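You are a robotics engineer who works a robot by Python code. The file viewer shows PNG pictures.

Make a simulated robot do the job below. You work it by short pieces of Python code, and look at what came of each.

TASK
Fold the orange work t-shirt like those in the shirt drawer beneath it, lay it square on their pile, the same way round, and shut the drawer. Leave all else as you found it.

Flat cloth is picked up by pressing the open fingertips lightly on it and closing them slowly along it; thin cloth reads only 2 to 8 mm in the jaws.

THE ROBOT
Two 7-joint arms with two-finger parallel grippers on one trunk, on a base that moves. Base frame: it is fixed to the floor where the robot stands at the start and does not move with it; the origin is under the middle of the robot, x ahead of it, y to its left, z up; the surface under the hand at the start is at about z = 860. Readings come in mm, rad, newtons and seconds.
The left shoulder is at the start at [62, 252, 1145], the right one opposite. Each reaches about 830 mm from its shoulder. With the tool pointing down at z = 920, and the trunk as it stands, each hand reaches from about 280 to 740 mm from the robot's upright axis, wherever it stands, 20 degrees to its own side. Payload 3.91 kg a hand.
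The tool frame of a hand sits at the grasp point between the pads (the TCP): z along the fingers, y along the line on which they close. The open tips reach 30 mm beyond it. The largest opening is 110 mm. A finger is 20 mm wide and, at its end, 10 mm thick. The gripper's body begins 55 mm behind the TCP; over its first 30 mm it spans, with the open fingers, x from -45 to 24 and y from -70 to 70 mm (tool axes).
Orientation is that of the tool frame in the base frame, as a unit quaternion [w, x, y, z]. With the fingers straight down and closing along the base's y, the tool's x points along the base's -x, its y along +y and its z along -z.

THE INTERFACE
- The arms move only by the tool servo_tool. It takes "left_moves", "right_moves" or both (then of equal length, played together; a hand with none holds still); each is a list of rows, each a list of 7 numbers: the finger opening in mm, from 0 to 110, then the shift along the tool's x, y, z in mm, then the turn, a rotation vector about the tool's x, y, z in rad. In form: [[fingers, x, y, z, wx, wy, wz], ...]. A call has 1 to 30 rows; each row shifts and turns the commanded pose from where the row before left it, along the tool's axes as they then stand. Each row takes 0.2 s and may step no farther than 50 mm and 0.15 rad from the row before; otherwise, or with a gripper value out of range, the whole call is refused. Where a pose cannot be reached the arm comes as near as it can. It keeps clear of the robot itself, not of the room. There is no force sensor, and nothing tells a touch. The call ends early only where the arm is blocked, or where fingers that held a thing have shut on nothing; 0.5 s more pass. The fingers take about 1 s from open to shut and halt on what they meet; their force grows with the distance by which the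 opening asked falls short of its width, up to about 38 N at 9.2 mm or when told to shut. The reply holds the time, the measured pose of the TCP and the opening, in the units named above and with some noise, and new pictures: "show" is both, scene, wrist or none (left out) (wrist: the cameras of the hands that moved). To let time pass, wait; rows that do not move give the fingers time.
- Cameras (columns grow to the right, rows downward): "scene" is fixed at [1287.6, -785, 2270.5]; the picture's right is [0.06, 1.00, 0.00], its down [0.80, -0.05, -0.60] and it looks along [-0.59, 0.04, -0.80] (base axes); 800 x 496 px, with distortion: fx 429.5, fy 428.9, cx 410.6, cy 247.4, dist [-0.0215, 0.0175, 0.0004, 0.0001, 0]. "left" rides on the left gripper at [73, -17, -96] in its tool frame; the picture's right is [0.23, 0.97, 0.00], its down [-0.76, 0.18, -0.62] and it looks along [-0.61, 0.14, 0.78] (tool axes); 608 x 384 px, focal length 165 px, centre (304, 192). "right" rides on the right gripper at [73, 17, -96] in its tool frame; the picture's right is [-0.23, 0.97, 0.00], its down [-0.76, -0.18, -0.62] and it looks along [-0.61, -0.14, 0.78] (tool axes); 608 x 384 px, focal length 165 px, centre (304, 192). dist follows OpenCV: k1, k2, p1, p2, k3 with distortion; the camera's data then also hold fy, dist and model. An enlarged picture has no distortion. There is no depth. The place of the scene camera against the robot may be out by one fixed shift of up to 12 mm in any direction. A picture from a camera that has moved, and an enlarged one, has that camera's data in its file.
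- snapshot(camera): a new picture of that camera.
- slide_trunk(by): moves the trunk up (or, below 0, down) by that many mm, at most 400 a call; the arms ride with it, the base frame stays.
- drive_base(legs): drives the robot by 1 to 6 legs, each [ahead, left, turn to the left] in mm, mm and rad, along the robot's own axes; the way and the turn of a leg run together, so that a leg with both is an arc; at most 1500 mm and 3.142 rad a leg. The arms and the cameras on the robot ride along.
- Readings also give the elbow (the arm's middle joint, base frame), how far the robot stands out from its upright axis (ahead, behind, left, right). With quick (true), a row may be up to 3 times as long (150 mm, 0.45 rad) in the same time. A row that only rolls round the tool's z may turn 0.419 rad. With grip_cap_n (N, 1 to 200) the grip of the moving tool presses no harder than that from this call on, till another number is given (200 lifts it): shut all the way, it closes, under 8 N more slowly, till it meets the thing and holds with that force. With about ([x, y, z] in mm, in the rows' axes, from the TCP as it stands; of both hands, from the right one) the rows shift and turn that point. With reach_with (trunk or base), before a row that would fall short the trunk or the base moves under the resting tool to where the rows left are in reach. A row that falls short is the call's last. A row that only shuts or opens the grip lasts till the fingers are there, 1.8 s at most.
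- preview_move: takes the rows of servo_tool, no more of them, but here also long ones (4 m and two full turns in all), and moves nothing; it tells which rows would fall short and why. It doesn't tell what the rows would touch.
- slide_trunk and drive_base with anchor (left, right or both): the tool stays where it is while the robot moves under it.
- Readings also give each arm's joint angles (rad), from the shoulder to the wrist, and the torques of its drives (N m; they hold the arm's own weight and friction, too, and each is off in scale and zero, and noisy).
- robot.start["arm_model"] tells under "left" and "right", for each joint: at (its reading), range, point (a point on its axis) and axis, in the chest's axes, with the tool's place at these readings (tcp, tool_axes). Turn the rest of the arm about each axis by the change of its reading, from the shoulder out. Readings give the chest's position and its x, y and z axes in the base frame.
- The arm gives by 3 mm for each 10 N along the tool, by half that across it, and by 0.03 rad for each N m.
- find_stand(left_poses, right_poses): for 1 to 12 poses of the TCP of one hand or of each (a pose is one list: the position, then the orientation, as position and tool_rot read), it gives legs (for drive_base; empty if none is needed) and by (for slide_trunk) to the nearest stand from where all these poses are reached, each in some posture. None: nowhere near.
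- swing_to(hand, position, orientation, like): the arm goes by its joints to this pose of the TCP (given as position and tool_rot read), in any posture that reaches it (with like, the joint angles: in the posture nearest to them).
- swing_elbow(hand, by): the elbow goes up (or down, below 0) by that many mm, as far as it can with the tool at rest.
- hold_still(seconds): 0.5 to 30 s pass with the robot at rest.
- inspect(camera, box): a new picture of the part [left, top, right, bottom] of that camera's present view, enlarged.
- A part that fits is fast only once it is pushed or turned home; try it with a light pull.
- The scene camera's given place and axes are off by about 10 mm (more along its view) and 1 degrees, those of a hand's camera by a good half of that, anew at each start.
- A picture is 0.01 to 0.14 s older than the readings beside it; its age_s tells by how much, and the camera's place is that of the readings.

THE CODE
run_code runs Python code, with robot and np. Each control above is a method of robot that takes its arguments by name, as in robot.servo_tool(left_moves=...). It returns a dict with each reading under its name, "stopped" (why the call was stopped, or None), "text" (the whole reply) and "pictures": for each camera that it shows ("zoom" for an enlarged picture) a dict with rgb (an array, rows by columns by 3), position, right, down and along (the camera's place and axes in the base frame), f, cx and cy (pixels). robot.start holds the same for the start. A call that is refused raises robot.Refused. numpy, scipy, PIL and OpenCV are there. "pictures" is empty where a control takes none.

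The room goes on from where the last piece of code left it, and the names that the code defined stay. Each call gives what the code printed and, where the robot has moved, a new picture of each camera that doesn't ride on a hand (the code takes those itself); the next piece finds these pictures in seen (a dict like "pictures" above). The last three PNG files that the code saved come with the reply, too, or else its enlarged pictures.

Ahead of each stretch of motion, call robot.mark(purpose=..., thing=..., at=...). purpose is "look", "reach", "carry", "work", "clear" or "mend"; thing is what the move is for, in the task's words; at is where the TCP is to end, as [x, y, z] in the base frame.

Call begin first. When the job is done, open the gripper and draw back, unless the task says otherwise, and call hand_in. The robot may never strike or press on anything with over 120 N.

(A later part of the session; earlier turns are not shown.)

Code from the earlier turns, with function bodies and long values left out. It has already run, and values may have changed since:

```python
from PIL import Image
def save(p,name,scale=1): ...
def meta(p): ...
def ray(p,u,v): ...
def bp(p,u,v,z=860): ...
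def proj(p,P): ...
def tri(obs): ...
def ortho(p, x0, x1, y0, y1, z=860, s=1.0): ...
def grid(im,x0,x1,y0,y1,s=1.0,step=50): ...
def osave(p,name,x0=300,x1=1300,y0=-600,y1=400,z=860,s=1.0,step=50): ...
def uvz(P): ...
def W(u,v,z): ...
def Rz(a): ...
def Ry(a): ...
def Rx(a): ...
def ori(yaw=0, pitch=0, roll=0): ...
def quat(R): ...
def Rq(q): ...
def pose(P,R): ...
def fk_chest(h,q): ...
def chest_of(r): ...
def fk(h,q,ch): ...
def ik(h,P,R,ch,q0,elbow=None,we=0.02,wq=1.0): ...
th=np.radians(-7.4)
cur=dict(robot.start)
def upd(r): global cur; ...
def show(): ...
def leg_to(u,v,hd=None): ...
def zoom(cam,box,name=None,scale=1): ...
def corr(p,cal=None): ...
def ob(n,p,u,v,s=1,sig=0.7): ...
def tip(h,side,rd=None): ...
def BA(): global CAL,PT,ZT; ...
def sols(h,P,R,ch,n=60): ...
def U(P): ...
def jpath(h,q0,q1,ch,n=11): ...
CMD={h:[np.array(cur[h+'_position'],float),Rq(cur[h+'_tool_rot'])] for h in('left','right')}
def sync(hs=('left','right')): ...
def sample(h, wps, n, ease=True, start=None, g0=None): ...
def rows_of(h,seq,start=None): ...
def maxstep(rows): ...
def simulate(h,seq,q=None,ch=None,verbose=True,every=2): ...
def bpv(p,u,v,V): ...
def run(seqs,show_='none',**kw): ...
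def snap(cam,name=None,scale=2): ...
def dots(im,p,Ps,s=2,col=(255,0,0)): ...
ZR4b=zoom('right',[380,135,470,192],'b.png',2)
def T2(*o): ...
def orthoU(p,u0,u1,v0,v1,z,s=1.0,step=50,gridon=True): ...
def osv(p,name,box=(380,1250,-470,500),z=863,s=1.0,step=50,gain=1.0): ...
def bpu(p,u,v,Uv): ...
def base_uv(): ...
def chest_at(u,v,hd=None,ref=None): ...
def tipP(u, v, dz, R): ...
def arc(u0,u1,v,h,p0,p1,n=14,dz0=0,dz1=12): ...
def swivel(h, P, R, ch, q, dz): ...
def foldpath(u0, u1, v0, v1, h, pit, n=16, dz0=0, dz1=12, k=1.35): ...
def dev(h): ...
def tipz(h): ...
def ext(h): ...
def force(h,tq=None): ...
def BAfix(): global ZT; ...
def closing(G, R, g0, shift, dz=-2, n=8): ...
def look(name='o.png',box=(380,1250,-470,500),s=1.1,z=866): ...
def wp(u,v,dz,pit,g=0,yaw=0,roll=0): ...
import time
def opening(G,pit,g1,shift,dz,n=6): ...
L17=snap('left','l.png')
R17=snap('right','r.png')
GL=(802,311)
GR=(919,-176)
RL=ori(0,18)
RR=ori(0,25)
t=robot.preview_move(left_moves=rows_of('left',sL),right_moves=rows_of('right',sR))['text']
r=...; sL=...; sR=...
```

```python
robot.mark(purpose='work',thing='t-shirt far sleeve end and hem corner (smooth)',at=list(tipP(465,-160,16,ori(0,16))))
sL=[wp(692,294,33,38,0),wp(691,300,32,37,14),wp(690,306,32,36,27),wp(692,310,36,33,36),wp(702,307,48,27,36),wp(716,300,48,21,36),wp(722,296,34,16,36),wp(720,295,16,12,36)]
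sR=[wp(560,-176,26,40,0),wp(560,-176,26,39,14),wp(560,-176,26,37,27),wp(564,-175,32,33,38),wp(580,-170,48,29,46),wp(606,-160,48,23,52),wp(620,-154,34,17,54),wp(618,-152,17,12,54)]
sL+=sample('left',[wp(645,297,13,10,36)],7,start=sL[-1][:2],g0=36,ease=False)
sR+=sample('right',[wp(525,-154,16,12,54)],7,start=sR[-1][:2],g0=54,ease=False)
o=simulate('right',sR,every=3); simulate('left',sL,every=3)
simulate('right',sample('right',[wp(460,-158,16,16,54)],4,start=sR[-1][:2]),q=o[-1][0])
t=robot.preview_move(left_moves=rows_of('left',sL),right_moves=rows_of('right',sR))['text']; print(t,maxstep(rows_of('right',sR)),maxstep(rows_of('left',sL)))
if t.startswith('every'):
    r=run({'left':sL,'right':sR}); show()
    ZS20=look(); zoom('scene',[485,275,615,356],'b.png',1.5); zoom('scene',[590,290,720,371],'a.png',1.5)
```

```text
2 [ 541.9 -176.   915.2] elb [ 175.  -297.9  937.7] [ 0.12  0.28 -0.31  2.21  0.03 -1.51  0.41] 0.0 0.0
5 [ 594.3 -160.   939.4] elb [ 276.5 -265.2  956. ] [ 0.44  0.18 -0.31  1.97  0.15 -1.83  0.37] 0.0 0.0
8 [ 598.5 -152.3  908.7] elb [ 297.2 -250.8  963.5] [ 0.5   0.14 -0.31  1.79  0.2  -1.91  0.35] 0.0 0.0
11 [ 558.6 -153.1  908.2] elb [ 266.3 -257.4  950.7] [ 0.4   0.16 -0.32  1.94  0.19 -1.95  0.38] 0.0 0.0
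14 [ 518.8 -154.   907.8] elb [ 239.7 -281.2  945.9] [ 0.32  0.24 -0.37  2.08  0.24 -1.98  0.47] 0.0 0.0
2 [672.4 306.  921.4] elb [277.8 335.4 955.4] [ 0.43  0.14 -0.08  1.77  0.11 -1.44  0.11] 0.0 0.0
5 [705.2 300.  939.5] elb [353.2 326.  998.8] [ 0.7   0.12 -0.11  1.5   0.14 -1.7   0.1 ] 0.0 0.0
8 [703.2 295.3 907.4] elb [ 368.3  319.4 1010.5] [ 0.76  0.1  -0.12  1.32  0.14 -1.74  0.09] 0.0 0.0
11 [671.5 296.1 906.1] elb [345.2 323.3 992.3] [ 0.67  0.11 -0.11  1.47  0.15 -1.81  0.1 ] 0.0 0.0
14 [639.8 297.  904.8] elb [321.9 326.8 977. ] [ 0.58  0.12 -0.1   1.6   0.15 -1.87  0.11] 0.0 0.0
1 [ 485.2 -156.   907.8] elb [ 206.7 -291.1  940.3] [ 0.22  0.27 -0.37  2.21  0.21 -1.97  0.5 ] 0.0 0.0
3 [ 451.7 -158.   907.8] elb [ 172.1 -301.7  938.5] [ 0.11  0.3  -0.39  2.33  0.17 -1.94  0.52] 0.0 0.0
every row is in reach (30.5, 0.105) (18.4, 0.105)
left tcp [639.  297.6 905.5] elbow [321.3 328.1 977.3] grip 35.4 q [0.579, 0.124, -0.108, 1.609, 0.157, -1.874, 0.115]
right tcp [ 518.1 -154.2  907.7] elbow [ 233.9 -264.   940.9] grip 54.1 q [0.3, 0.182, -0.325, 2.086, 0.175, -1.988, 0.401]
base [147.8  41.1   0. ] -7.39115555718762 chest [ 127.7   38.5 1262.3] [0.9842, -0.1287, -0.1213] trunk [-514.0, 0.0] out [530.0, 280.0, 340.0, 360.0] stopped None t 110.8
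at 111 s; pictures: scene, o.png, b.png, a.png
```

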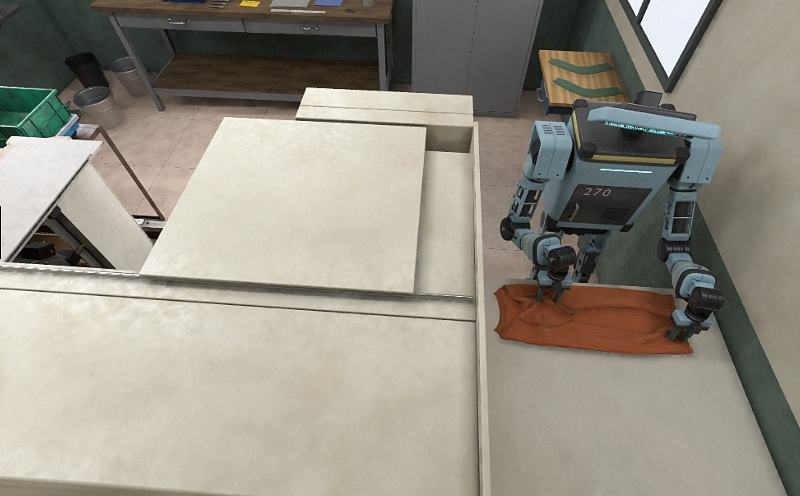

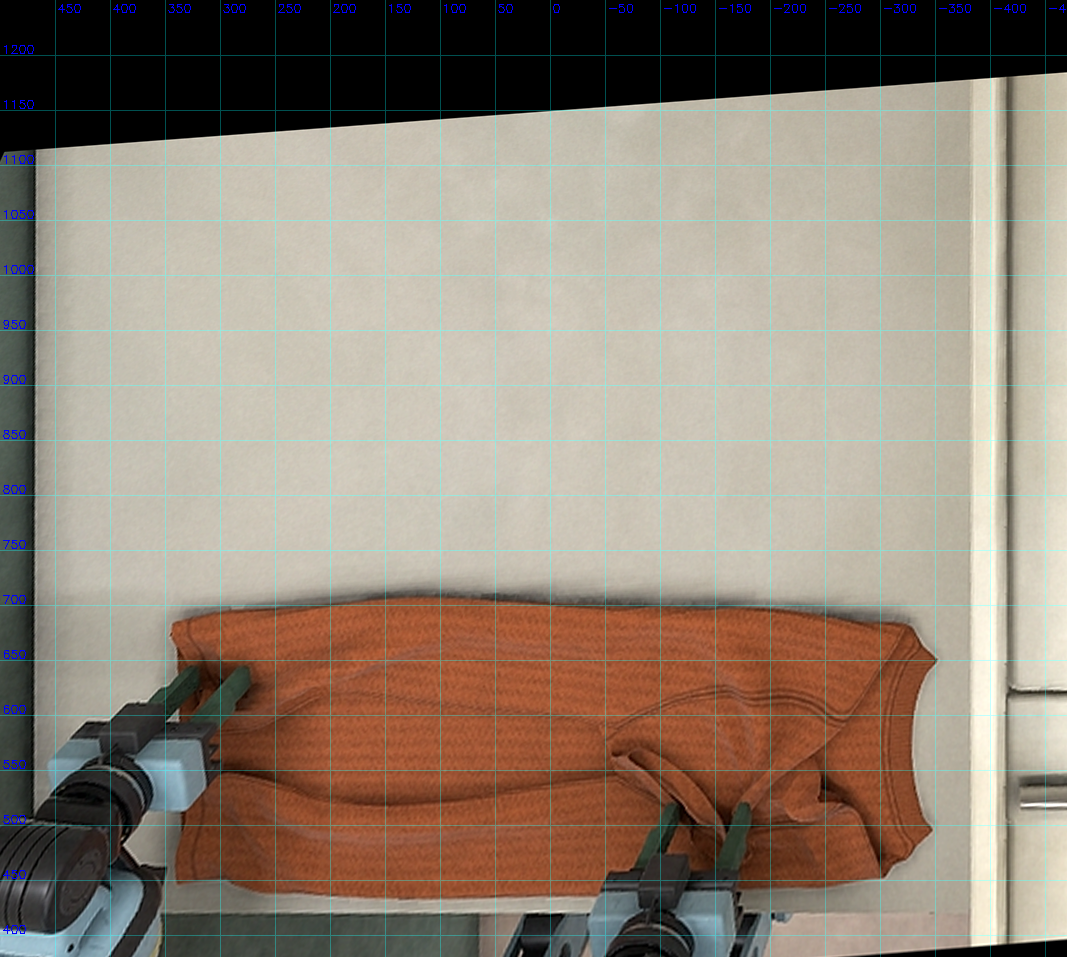

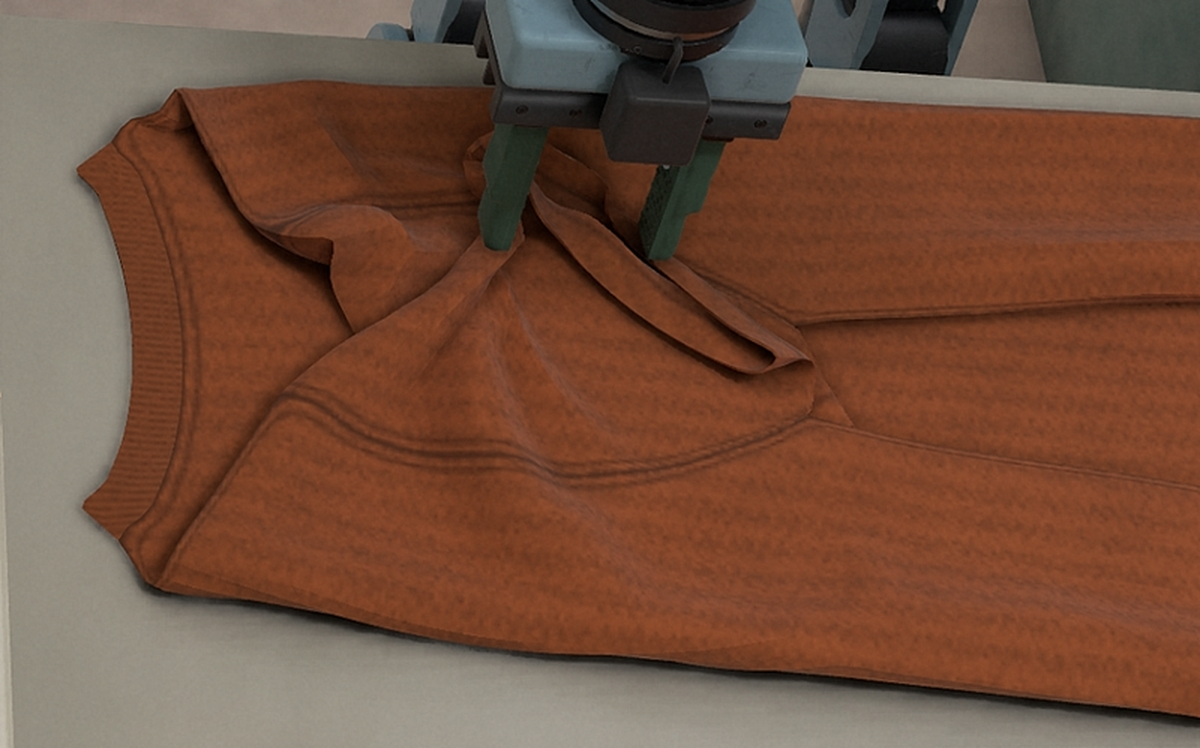

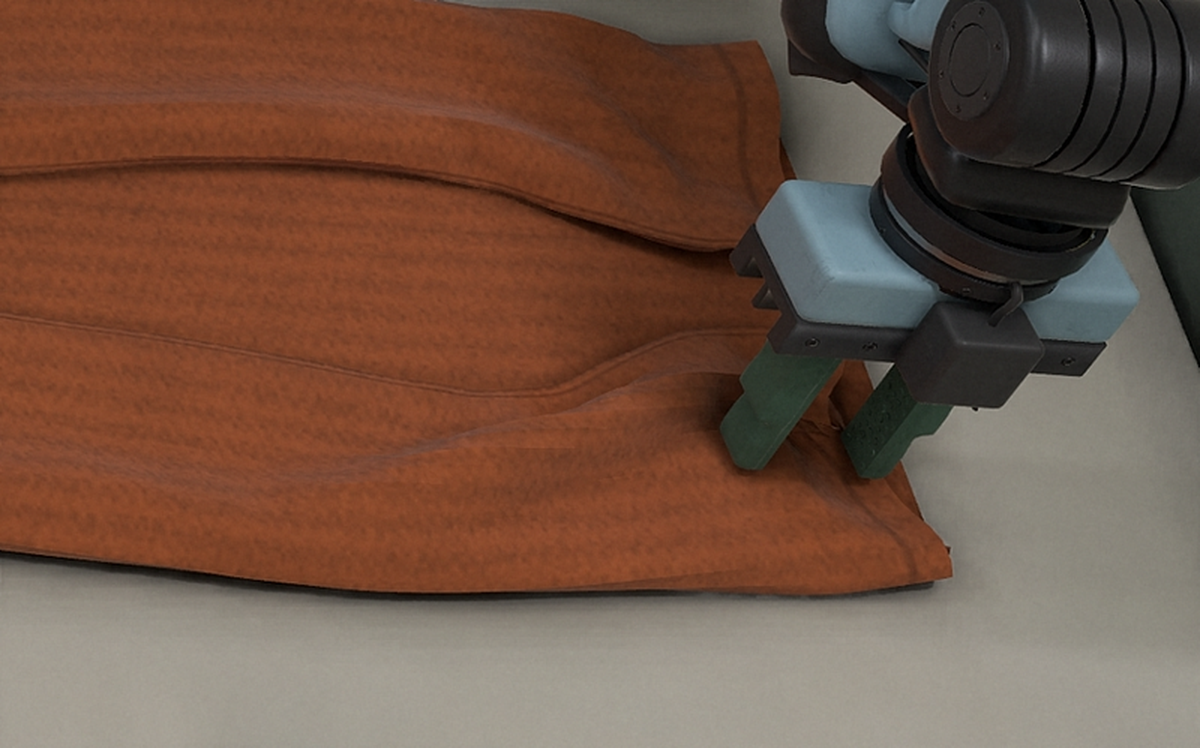

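```python
robot.mark(purpose='clear',thing='t-shirt far side',at=list(tipP(505,-160,62,ori(0,28))))
sL=[wp(639,297,26,13,36),wp(635,294,45,19,36),wp(632,280,62,25,38)]
sR=[wp(518,-152,27,17,54),wp(512,-152,45,23,50),wp(505,-160,62,29,44)]
r=run({'left':sL,'right':sR}); show(); time.sleep(1.5)
def look2(name='o.png',box=(390,780,-430,440),s=1.4,z=868):
    p=zoom('scene',[485,255,725,390]); im=orthoU(p,*box,z,s); Image.fromarray(np.clip(im*1.25,0,255).astype(np.uint8)).save(name); return p
ZS21=look2(); zoom('scene',[485,275,615,356],'b.png',1.5); R21=snap('right','r.png')
print('pile side view',[bpu(ZR4b,u/2,v/2,136) for u,v in[(915,200),(820,183),(848,160),(760,143)]])
```

```text
left tcp [618.4 280.2 953.5] elbow [284.2 326.1 957.1] grip 38.4 q [0.456, 0.12, -0.122, 1.936, 0.11, -1.819, 0.161]
right tcp [ 489.7 -160.8  953.1] elbow [ 183.6 -288.9  936.1] grip 43.9 q [0.145, 0.258, -0.346, 2.391, 0.059, -1.847, 0.44]
base [147.8  41.1   0. ] -7.39115555718762 chest [ 127.8   38.4 1262.3] [0.9842, -0.1287, -0.1214] trunk [-514.0, 0.0] out [500.0, 280.0, 340.0, 390.0] stopped None t 112.8
pile side view [array([136. , 152.2, 744.6]), array([136. , 142.9, 731.8]), array([136. , 151.9, 725.3]), array([136. , 143.3, 712. ])]
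at 113 s; pictures: scene, o.png, b.png, r.png
```

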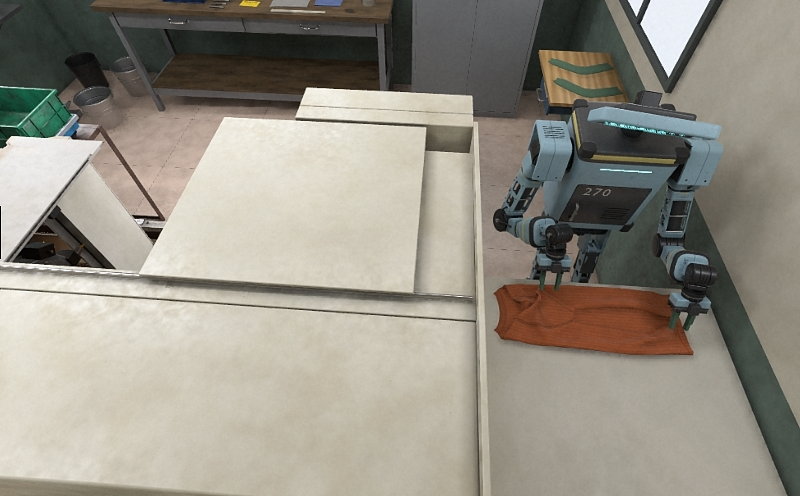

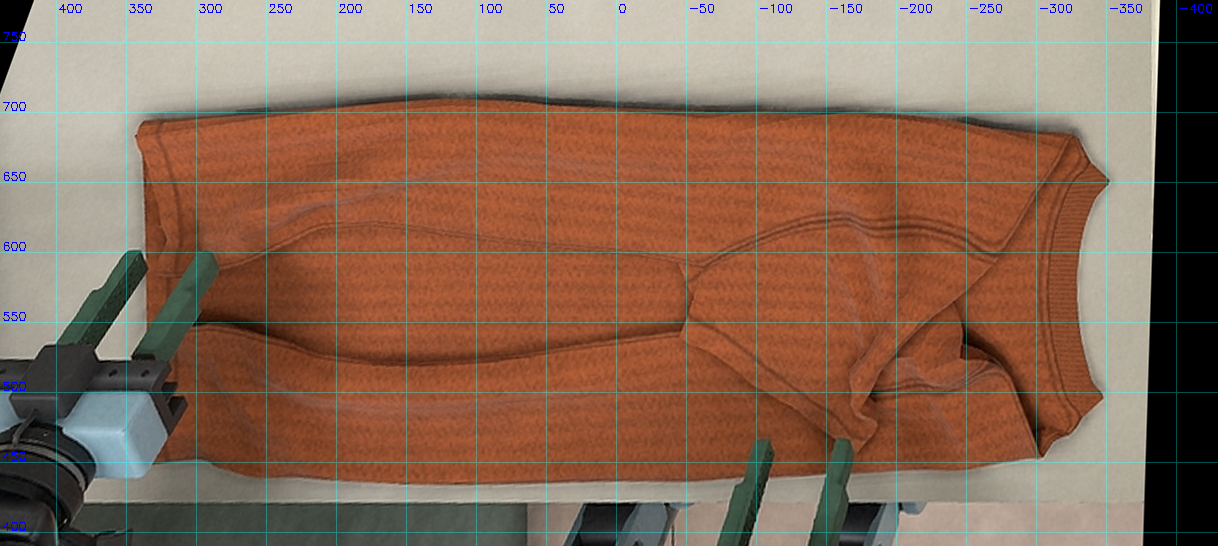

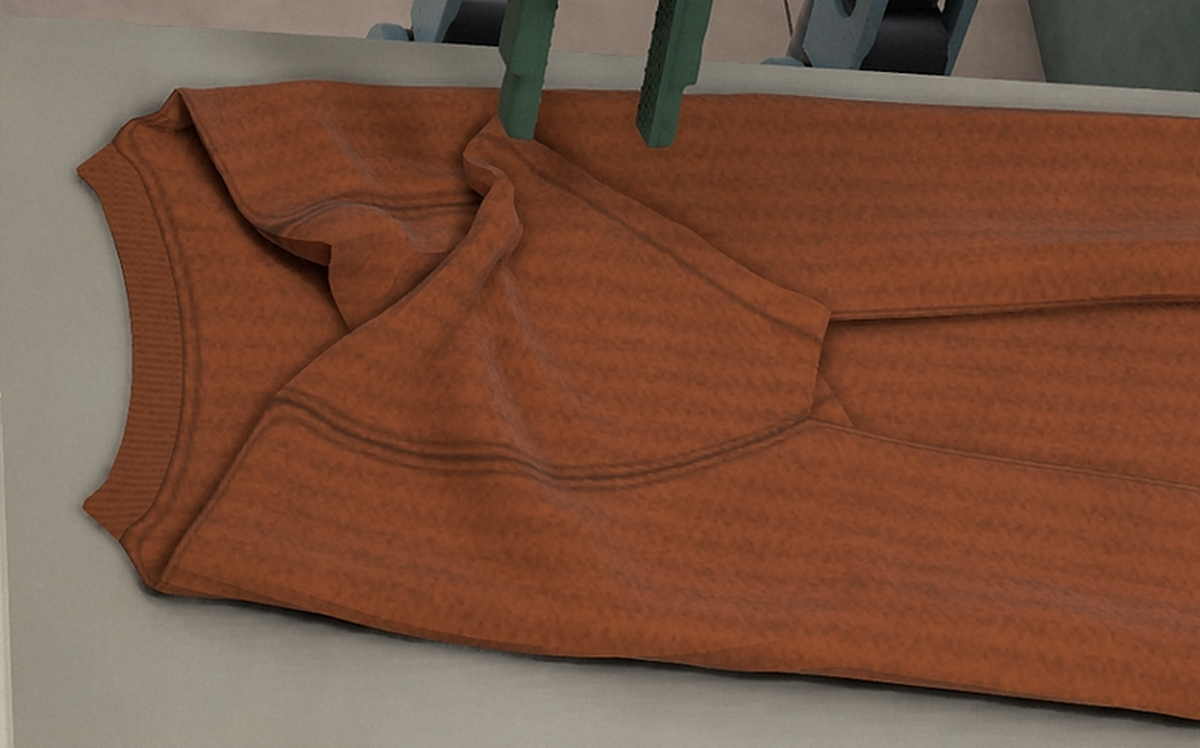

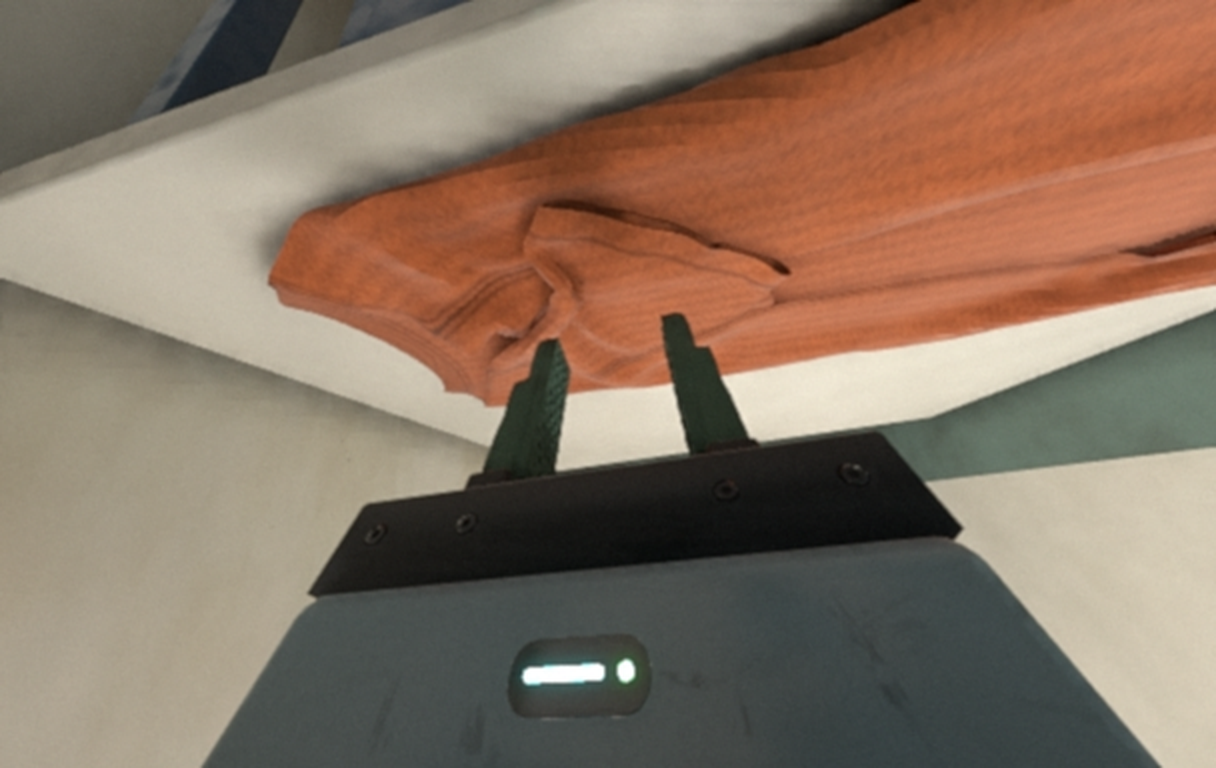

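```python
robot.mark(purpose='work',thing='t-shirt far shoulder fold (widen)',at=list(tipP(680,-256,5,ori(0,18))))
sR=sample('right',[wp(600,-235,52,26,40),wp(640,-256,22,19,40)],7)+[wp(642,-256,10,18,40),wp(643,-256,5,18,40)]
sR+=sample('right',[wp(680,-257,5,18,40)],5,start=sR[-1][:2],g0=40,ease=False)+[wp(681,-257,16,18,40),wp(678,-257,38,21,40)]
simulate('right',sR,every=4)
r=run({'right':sR}); show(); time.sleep(1)
ZS22=look2(); zoom('scene',[485,275,615,356],'b.png',1.5)
```

```text
3 [ 573.4 -226.7  945.5] elb [ 239.9 -312.4  954.3] [ 0.32  0.32 -0.17  2.1   0.26 -1.77  0.31] 0.0 0.0
7 [ 632.7 -256.   901.7] elb [ 290.2 -311.2  973.9] [ 0.49  0.31 -0.17  1.72  0.32 -1.71  0.21] 0.0 0.0
11 [ 655.9 -256.6  896.7] elb [ 307.9 -306.   981.6] [ 0.55  0.3  -0.19  1.61  0.31 -1.67  0.19] 0.0 0.0
15 [ 667.2 -257.   929.5] elb [ 318.5 -307.5  988.5] [ 0.59  0.3  -0.18  1.65  0.32 -1.7   0.19] 0.0 0.0
left tcp [618.5 280.2 953.2] elbow [284.2 326.1 957.1] grip 38.4 q [0.456, 0.12, -0.122, 1.936, 0.11, -1.819, 0.161]
right tcp [ 667.  -256.9  929.3] elbow [ 318.3 -307.6  988.9] grip 40.0 q [0.592, 0.304, -0.18, 1.651, 0.319, -1.695, 0.199]
base [147.9  41.1   0. ] -7.276563998161455 chest [ 128.    38.4 1262.3] [0.9842, -0.1287, -0.1215] trunk [-514.0, 0.0] out [540.0, 280.0, 340.0, 410.0] stopped None t 116.5
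at 116 s; pictures: scene, o.png, b.png
```

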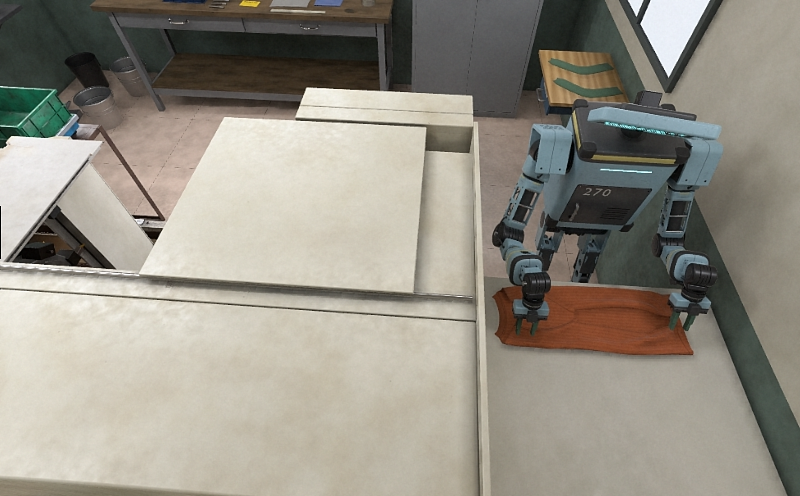

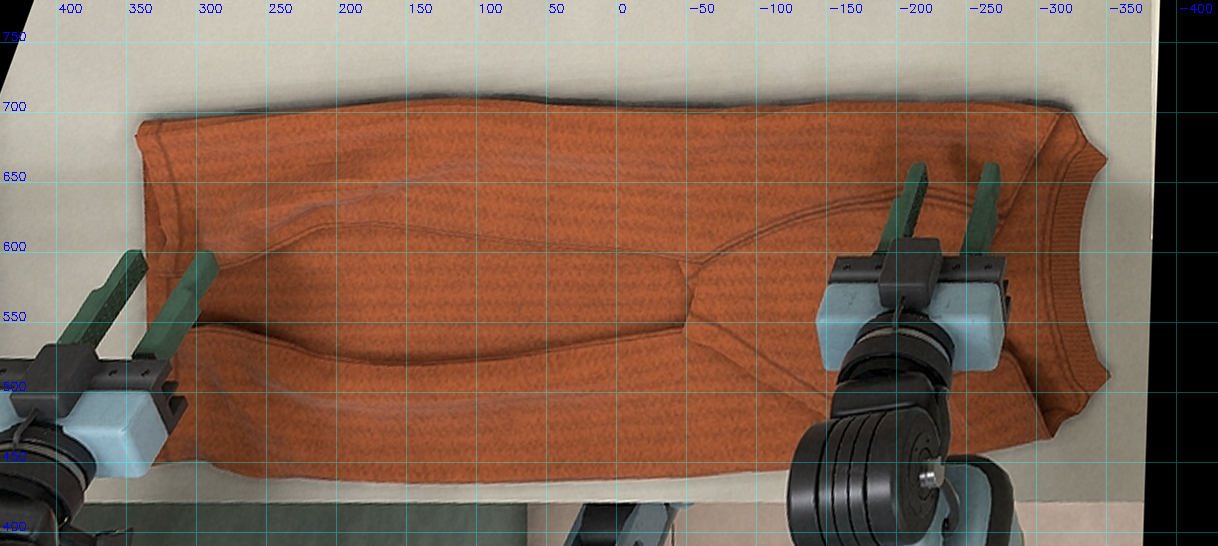

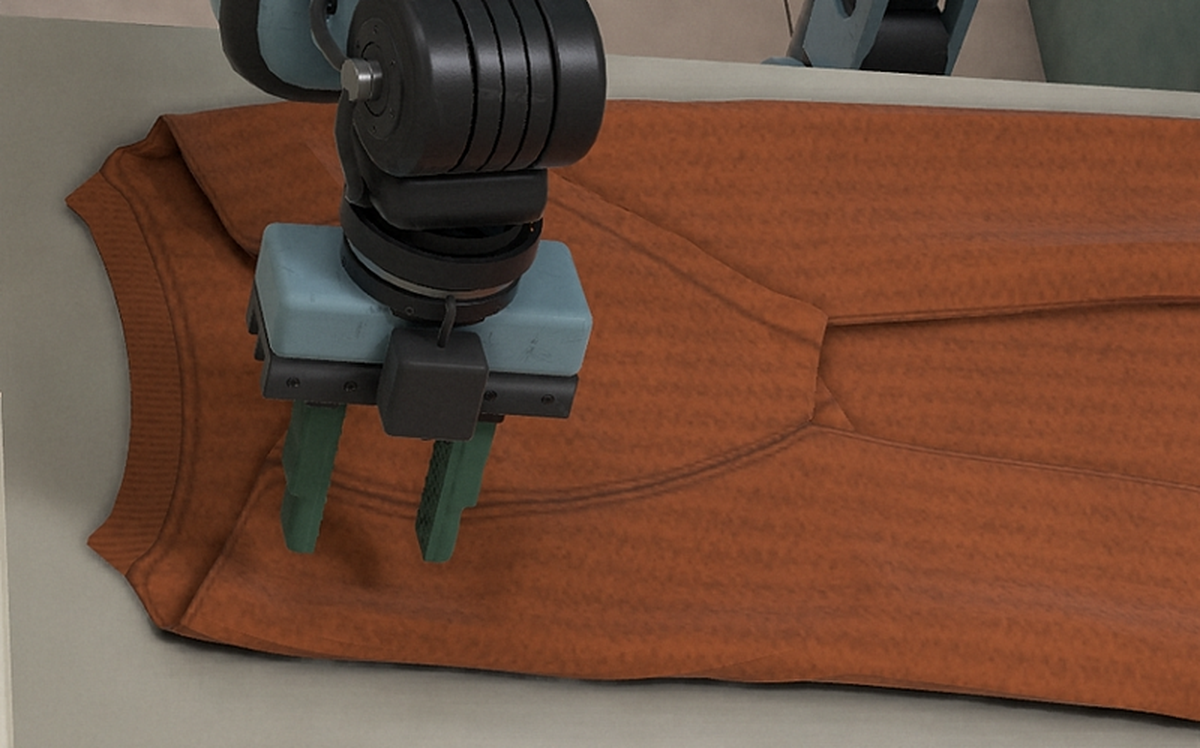

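```python
robot.mark(purpose='work',thing='t-shirt near shoulder fold (widen)',at=list(tipP(465,-252,9,ori(0,20))))
sR=sample('right',[wp(560,-254,52,26,40),wp(506,-252,28,22,40)],7)+[wp(505,-252,16,21,40),wp(504,-252,9,20,40)]
sR+=sample('right',[wp(464,-253,9,20,40)],5,start=sR[-1][:2],g0=40,ease=False)+[wp(463,-253,20,22,40),wp(466,-253,42,26,40)]
simulate('right',sR,every=4)
r=run({'right':sR}); show(); time.sleep(1)
ZS23=look2(); zoom('scene',[485,275,615,356],'b.png',1.5); R23=snap('right','r.png')
```

```text
3 [ 562.4 -254.5  943. ] elb [ 226.7 -328.   956. ] [ 0.28  0.36 -0.1   2.12  0.32 -1.78  0.27] 0.0 0.0
7 [ 494.2 -252.   907.5] elb [ 161.4 -332.4  947.8] [ 0.07  0.37 -0.08  2.25  0.31 -1.77  0.29] 0.0 0.0
11 [ 469.7 -252.6  900.6] elb [ 137.3 -335.   948.6] [-0.01  0.38 -0.06  2.3   0.31 -1.76  0.3 ] 0.0 0.0
15 [ 452.8 -253.   933. ] elb [ 114.9 -339.7  952.1] [-0.08  0.39 -0.02  2.45  0.3  -1.74  0.31] 0.0 0.0
left tcp [618.3 280.3 953.3] elbow [284.2 326.1 957.1] grip 38.4 q [0.456, 0.12, -0.122, 1.936, 0.11, -1.819, 0.161]
right tcp [ 452.6 -253.5  932.7] elbow [ 115.3 -344.1  953.9] grip 40.0 q [-0.08, 0.405, -0.026, 2.45, 0.305, -1.74, 0.328]
base [147.9  41.1   0. ] -7.39115555718762 chest [ 127.7   38.5 1262.3] [0.9842, -0.1287, -0.1213] trunk [-514.0, 0.0] out [500.0, 280.0, 340.0, 450.0] stopped None t 120.1
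at 120 s; pictures: scene, o.png, b.png, r.png
```

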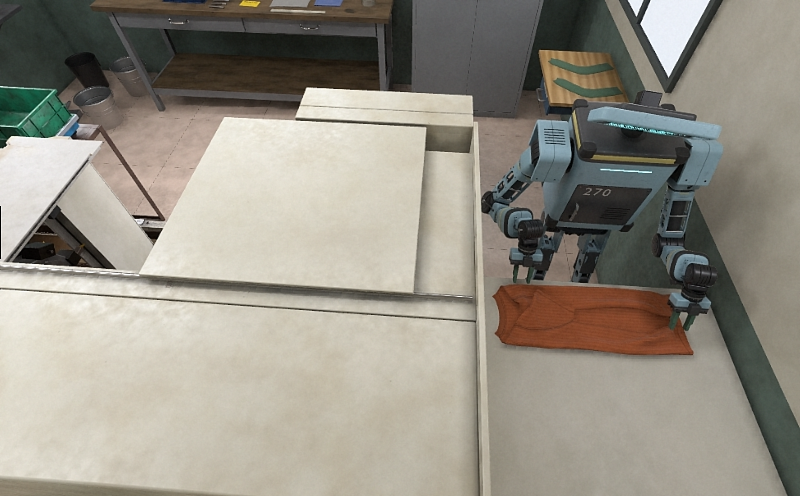

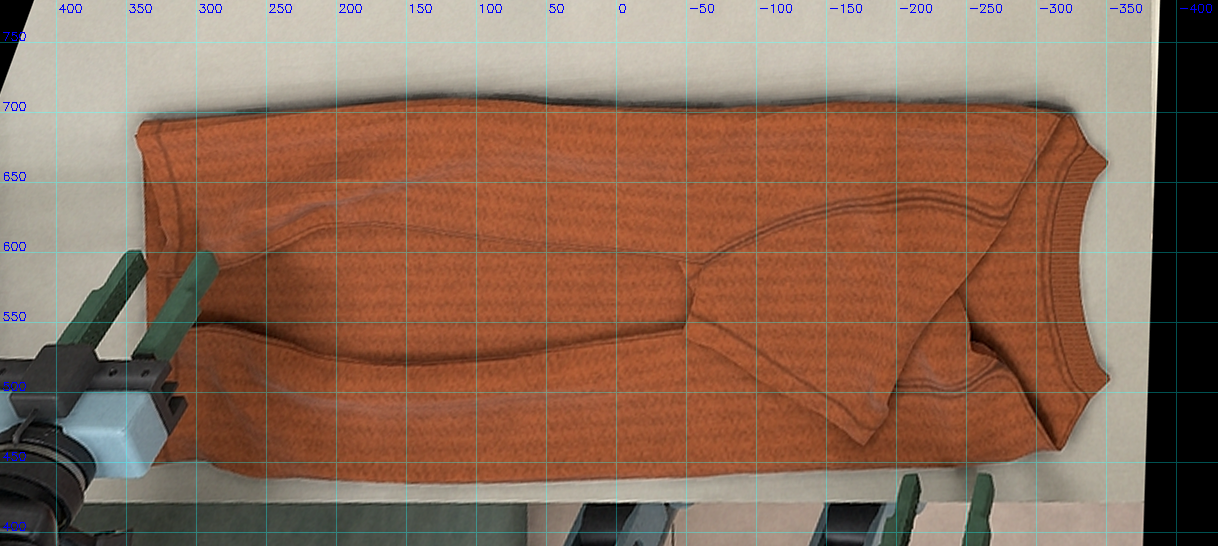

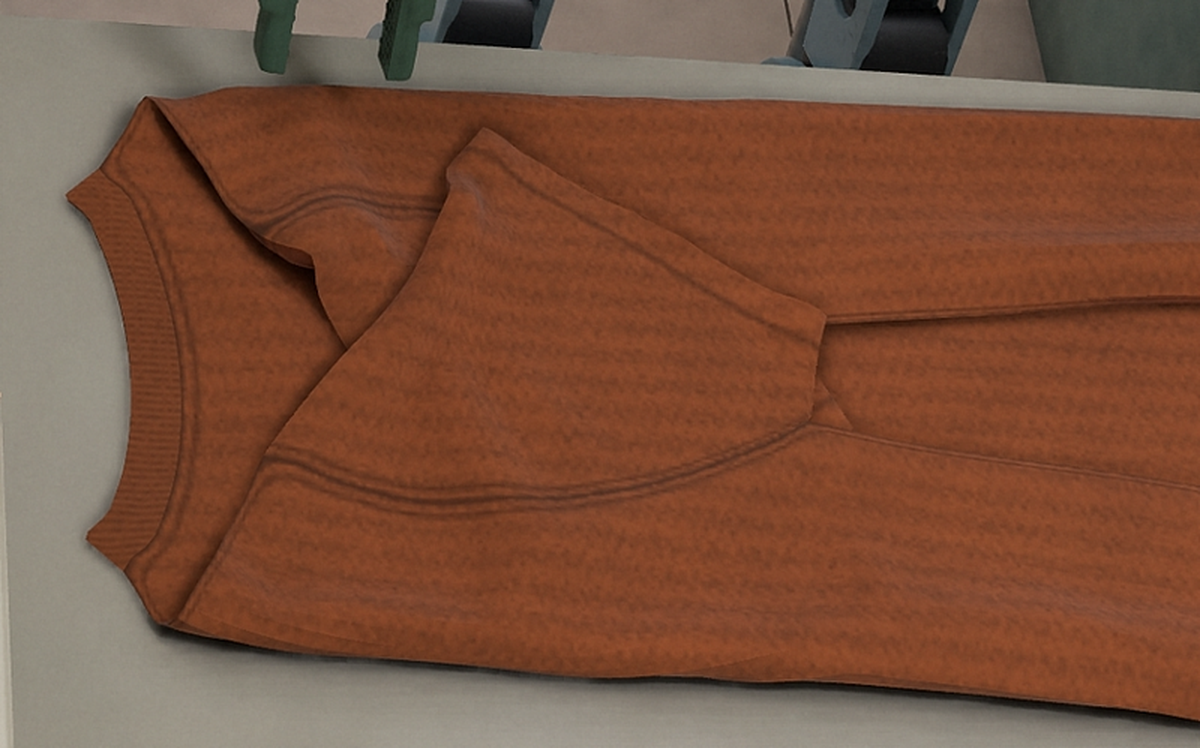

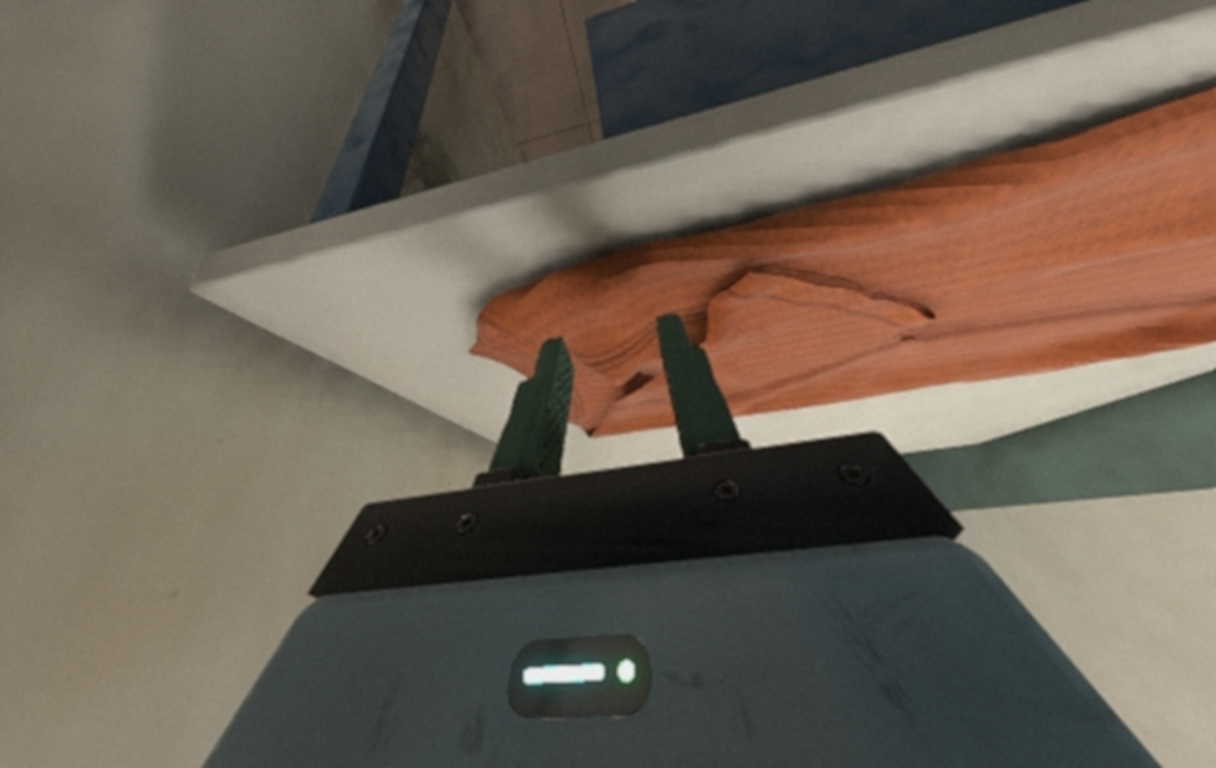

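```python
def spheres(h,q,ch):
    P,R,p,_=fk(h,q,ch); S_=[]
    for t in np.linspace(0,1,6): S_.append((p[1]+(p[3]-p[1])*t,62 if t in(0,1) else 50))
    for t,r in((.2,48),(.4,58),(.55,68),(.7,66),(.85,42),(1,52)): S_.append((p[3]+(p[5]-p[3])*t,r))
    sg=-1 if h=='left' else 1
    for x,y,z,r in[(0,0,-140,42),(0,0,-110,42),(-8,-42,-75,33),(-8,0,-75,38),(-8,42,-75,33),(73,17*sg,-100,28),(0,0,-30,18),(0,0,0,16)]: S_.append((P+R@np.array([x,y,z]),r))
    return np.array([s[0] for s in S_]),np.array([s[1] for s in S_],float)
def clear(qL,qR,ch):
    a,ra=spheres('left',qL,ch); b_,rb=spheres('right',qR,ch)
    D=np.linalg.norm(a[:,None]-b_[None],axis=2)-ra[:,None]-rb[None]; i,j=np.unravel_index(D.argmin(),D.shape)
    A=U(np.vstack([a,b_])); rr=np.concatenate([ra,rb]); over=A[:,0]+rr>416
    return dict(arms=round(D.min()),ij=(int(i),int(j)),wallL=round(480-(A[:,1]+rr).max()),wallR=round((A[:,1]-rr).min()+470),tab=round((A[over,2]-rr[over]).min()-861) if over.any() else None)
def sim2(sL,sR,qL,qR,chs,every=2):
    for i,(l,r_) in enumerate(zip(sL,sR)):
        ch=chs[i] if isinstance(chs,list) else chs
        qL,eL,aL,pL=ik('left',l[0],l[1],ch,qL); qR,eR,aR,pR=ik('right',r_[0],r_[1],ch,qR)
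        if i%every==every-1 or i==len(sL)-1: print(i,'L',uvz(l[0]).round(),'e',uvz(pL[3]).round(),qL.round(1),round(eL),'| R',uvz(r_[0]).round(),'e',uvz(pR[3]).round(),qR.round(1),round(eR),clear(qL,qR,ch))
    return qL,qR
def chests(a,b_,n): return [chest_at(*(np.array(a[:2])+(np.array(b_[:2])-a[:2])*t),th+np.radians(a[2]+(b_[2]-a[2])*t)) for t in np.arange(1,n+1)/n]
def stand(a): return chest_at(a[0],a[1],th+np.radians(a[2]))
np.set_printoptions(linewidth=250)
qL0=np.array(cur['left_joint angles']); qR0=np.array(cur['right_joint angles'])
A0=(*base_uv(),0); A=(205,-55,-18)
# 1: drive with the right hand anchored, the left riding
n=4; cs=chests(A0,A,n); c0=chest_of(cur)
def ride(h,c0,c): 
    P,R=CMD[h]; M=c[1]@c0[1].T; return (c[0]+M@(P-c0[0]),M@R,0)
sL=[ride('left',c0,c) for c in cs]; sR=[(*CMD['right'],0)]*n
qL,qR=sim2(sL,sR,qL0,qR0,cs,2)
print('reach')
gL=wp(688,-296,0,26,38,yaw=-12); gR=wp(474,-292,0,20,38)
s2L=sample('left',[wp(700,-150,70,32,38,yaw=-12,roll=-8),wp(688,-296,30,27,38,yaw=-12),gL],12,start=sL[-1][:2]); s2R=sample('right',[wp(474,-292,30,23,38),gR],12)
qLa,qRa=sim2(s2L,s2R,qL,qR,stand(A),3)
```

```text
1 L [679. 155. 953.] e [356. 253. 957.] [ 0.5  0.1 -0.1  1.9  0.1 -1.8  0.2] 0 | R [ 453. -253.  933.] e [ 127. -347.  938.] [ 0.   0.3 -0.3  2.4  0.2 -1.8  0.3] 0 {'arms': 324, 'ij': (8, 16), 'wallL': 165, 'wallR': 61, 'tab': 34}
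3 L [727.  26. 953.] e [423. 174. 957.] [ 0.5  0.1 -0.1  1.9  0.1 -1.8  0.2] 0 | R [ 453. -253.  933.] e [ 133. -348.  930.] [ 0.1  0.2 -0.6  2.4  0.  -1.8  0.3] 0 {'arms': 242, 'ij': (8, 16), 'wallL': 236, 'wallR': 60, 'tab': 34}
reach
2 L [704. -47. 959.] e [411. 132. 956.] [ 0.5  0.  -0.3  1.9 -0.1 -1.8  0.3] 0 | R [ 457. -274.  931.] e [ 135. -359.  932.] [ 0.1  0.2 -0.5  2.4  0.1 -1.8  0.3] 0 {'arms': 194, 'ij': (9, 16), 'wallL': 236, 'wallR': 49, 'tab': 33}
5 L [ 684. -150.  960.] e [402.  73. 968.] [ 0.5 -0.2 -0.5  1.8 -0.3 -1.7  0.5] 0 | R [ 462. -291.  924.] e [ 137. -368.  933.] [ 0.1  0.2 -0.5  2.3  0.1 -1.8  0.3] 0 {'arms': 109, 'ij': (17, 16), 'wallL': 236, 'wallR': 41, 'tab': 45}
8 L [ 675. -274.  940.] e [ 430.  -10. 1030.] [ 0.8 -0.4 -0.6  1.2 -0.3 -1.6  0.7] 0 | R [ 463. -292.  910.] e [ 136. -367.  933.] [ 0.1  0.2 -0.5  2.3  0.1 -1.8  0.3] 0 {'arms': 51, 'ij': (8, 16), 'wallL': 236, 'wallR': 41, 'tab': 33}
11 L [ 675. -296.  891.] e [ 452.  -21. 1056.] [ 0.9 -0.4 -0.8  0.9 -0.1 -1.5  0.9] 0 | R [ 464. -292.  892.] e [ 132. -366.  933.] [ 0.1  0.2 -0.5  2.2  0.1 -1.8  0.3] 0 {'arms': 47, 'ij': (9, 16), 'wallL': 236, 'wallR': 41, 'tab': 14}
at 120 s; pictures: none, as the robot has not moved
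```

```python
def plan(A,Bs,gL,gR,midv=0,verbose=3):
    cs=chests(A0,A,4)
    sL=[ride('left',c0,c) for c in cs]; sR=[(*CMD['right'],0)]*4
    qL,qR=sim2(sL,sR,qL0,qR0,cs,4)
    print('reach')
    s2L=sample('left',[wp(700,-170,70,32,38,yaw=-12,roll=-8),wp(688,-296,30,28,38,yaw=gL[1]),wp(688,-296,0,gL[0],38,yaw=gL[1])],12,start=sL[-1][:2]); s2R=sample('right',[wp(474,-292,30,23,38),wp(474,-292,0,gR[0],38,yaw=gR[1])],12)
    qL,qR=sim2(s2L,s2R,qL,qR,stand(A),6)
    print('fold 1')
    s3L=sample('left',[wp(688,-190,110,34,0,yaw=gL[1]),wp(688,midv,125,38,0,yaw=gL[1])],12,start=s2L[-1][:2]); s3R=sample('right',[wp(474,-190,110,32,0,yaw=gR[1],roll=8),wp(474,midv,125,28,0,yaw=gR[1],roll=24)],12,start=s2R[-1][:2])
    qL,qR=sim2(s3L,s3R,qL,qR,stand(A),verbose)
    print('drive')
    qL,qR=sim2([s3L[-1]]*6,[s3R[-1]]*6,qL,qR,chests(A,Bs,6),verbose)
    print('fold 2')
    s4L=sample('left',[wp(688,190,120,30,0,yaw=gL[1],roll=-8),wp(688,275,55,20,0,yaw=gL[1],roll=-16)],12,start=s3L[-1][:2]); s4R=sample('right',[wp(474,190,120,22,0,yaw=gR[1],roll=44),wp(474,275,55,16,0,yaw=gR[1],roll=48)],12,start=s3R[-1][:2])
    qL,qR=sim2(s4L,s4R,qL,qR,stand(Bs),verbose)
plan((215,-60,-24),(70,90,0),(27,-15),(20,0),-40)
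```

```text
3 L [743. -34. 953.] e [456. 145. 957.] [ 0.5  0.1 -0.1  1.9  0.1 -1.8  0.2] 0 | R [ 453. -253.  933.] e [ 129. -336.  929.] [ 0.2  0.2 -0.7  2.3  0.  -1.8  0.3] 0 {'arms': 214, 'ij': (8, 16), 'wallL': 250, 'wallR': 71, 'tab': 34}
reach
5 L [ 683. -176.  960.] e [419.  56. 962.] [ 0.5 -0.1 -0.4  1.8 -0.3 -1.7  0.5] 0 | R [ 462. -291.  924.] e [ 134. -356.  933.] [ 0.2  0.2 -0.5  2.3  0.1 -1.8  0.2] 0 {'arms': 92, 'ij': (17, 16), 'wallL': 250, 'wallR': 52, 'tab': 39}
11 L [ 674. -296.  891.] e [ 435.  -31. 1019.] [ 0.7 -0.4 -0.5  1.1 -0.4 -1.6  0.7] 0 | R [ 464. -292.  892.] e [ 130. -355.  932.] [ 0.2  0.2 -0.6  2.2  0.1 -1.8  0.2] 0 {'arms': 28, 'ij': (8, 16), 'wallL': 250, 'wallR': 53, 'tab': 14}
fold 1
2 L [ 673. -257.  951.] e [ 434.   -9. 1002.] [ 0.6 -0.3 -0.5  1.4 -0.4 -1.7  0.6] 0 | R [ 461. -257.  951.] e [ 149. -337.  931.] [ 0.2  0.1 -0.6  2.3  0.1 -1.9  0.3] 0 {'arms': 13, 'ij': (8, 16), 'wallL': 250, 'wallR': 71, 'tab': 74}
5 L [ 671. -190. 1000.] e [437.  29. 981.] [ 0.6 -0.2 -0.5  1.8 -0.4 -1.9  0.5] 0 | R [ 458. -196. 1000.] e [ 168. -302.  931.] [ 0.2  0.  -0.7  2.4  0.  -1.9  0.3] 0 {'arms': 11, 'ij': (8, 16), 'wallL': 250, 'wallR': 106, 'tab': 58}
8 L [ 670. -109. 1011.] e [434.  85. 958.] [ 0.5 -0.  -0.5  2.1 -0.4 -2.   0.4] 0 | R [ 459. -118. 1011.] e [ 181. -252.  936.] [ 0.2 -0.1 -0.8  2.4  0.1 -1.9  0.4] 0 {'arms': 11, 'ij': (9, 16), 'wallL': 250, 'wallR': 116, 'tab': 35}
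11 L [ 670.  -40. 1014.] e [425. 137. 945.] [ 0.4  0.1 -0.4  2.3 -0.3 -2.   0.4] 0 | R [ 461.  -52. 1014.] e [ 184. -215.  943.] [ 0.2 -0.2 -0.9  2.3  0.1 -1.9  0.4] 0 {'arms': 5, 'ij': (9, 16), 'wallL': 250, 'wallR': 116, 'tab': 22}
drive
2 L [ 670.  -40. 1014.] e [ 374.  151. 1000.] [ 0.7 -0.2 -0.5  1.7 -0.3 -1.7  0.4] 0 | R [ 461.  -52. 1014.] e [ 177. -188.  941.] [ 0.3 -0.1 -0.5  2.3  0.2 -1.9  0.3] 0 {'arms': -3, 'ij': (9, 16), 'wallL': 159, 'wallR': 174, 'tab': 77}
5 L [ 670.  -40. 1014.] e [ 352.  194. 1154.] [ 1.3 -0.4 -1.   0.7  0.3 -1.3  0.7] 0 | R [ 461.  -52. 1014.] e [ 171. -161.  942.] [ 0.3 -0.  -0.1  2.3  0.4 -1.9  0.3] 0 {'arms': 21, 'ij': (9, 16), 'wallL': 79, 'wallR': 243, 'tab': 136}
fold 2
2 L [ 670.   38. 1014.] e [ 365.  280. 1115.] [ 1.2 -0.1 -1.   1.1  0.3 -1.4  0.7] 0 | R [ 462.   23. 1013.] e [ 172. -118.  945.] [ 0.3 -0.1 -0.2  2.2  0.4 -1.9  0.3] 0 {'arms': 32, 'ij': (9, 16), 'wallL': 79, 'wallR': 243, 'tab': 136}
5 L [ 671.  138. 1012.] e [ 358.  367. 1094.] [ 1.1  0.2 -0.9  1.3  0.5 -1.4  0.5] 0 | R [ 465.  118. 1008.] e [169. -68. 956.] [ 0.4 -0.3 -0.3  2.   0.3 -1.7  0.4] 0 {'arms': 49, 'ij': (9, 16), 'wallL': 51, 'wallR': 243, 'tab': 131}
8 L [675. 227. 998.] e [ 342.  428. 1088.] [ 1.1  0.3 -0.8  1.4  0.7 -1.4  0.3] 0 | R [467. 201. 990.] e [168. -33. 969.] [ 0.4 -0.4 -0.4  1.8  0.4 -1.6  0.4] 0 {'arms': 69, 'ij': (9, 16), 'wallL': -10, 'wallR': 243, 'tab': 113}
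11 L [678. 283. 946.] e [ 330.  447. 1080.] [ 1.   0.4 -0.7  1.2  0.9 -1.3  0.1] 0 | R [468. 253. 937.] e [174. -31. 972.] [ 0.4 -0.4 -0.5  1.6  0.4 -1.3  0.4] 0 {'arms': 83, 'ij': (8, 16), 'wallL': -29, 'wallR': 243, 'tab': 60}
at 120 s; pictures: none, as the robot has not moved
```

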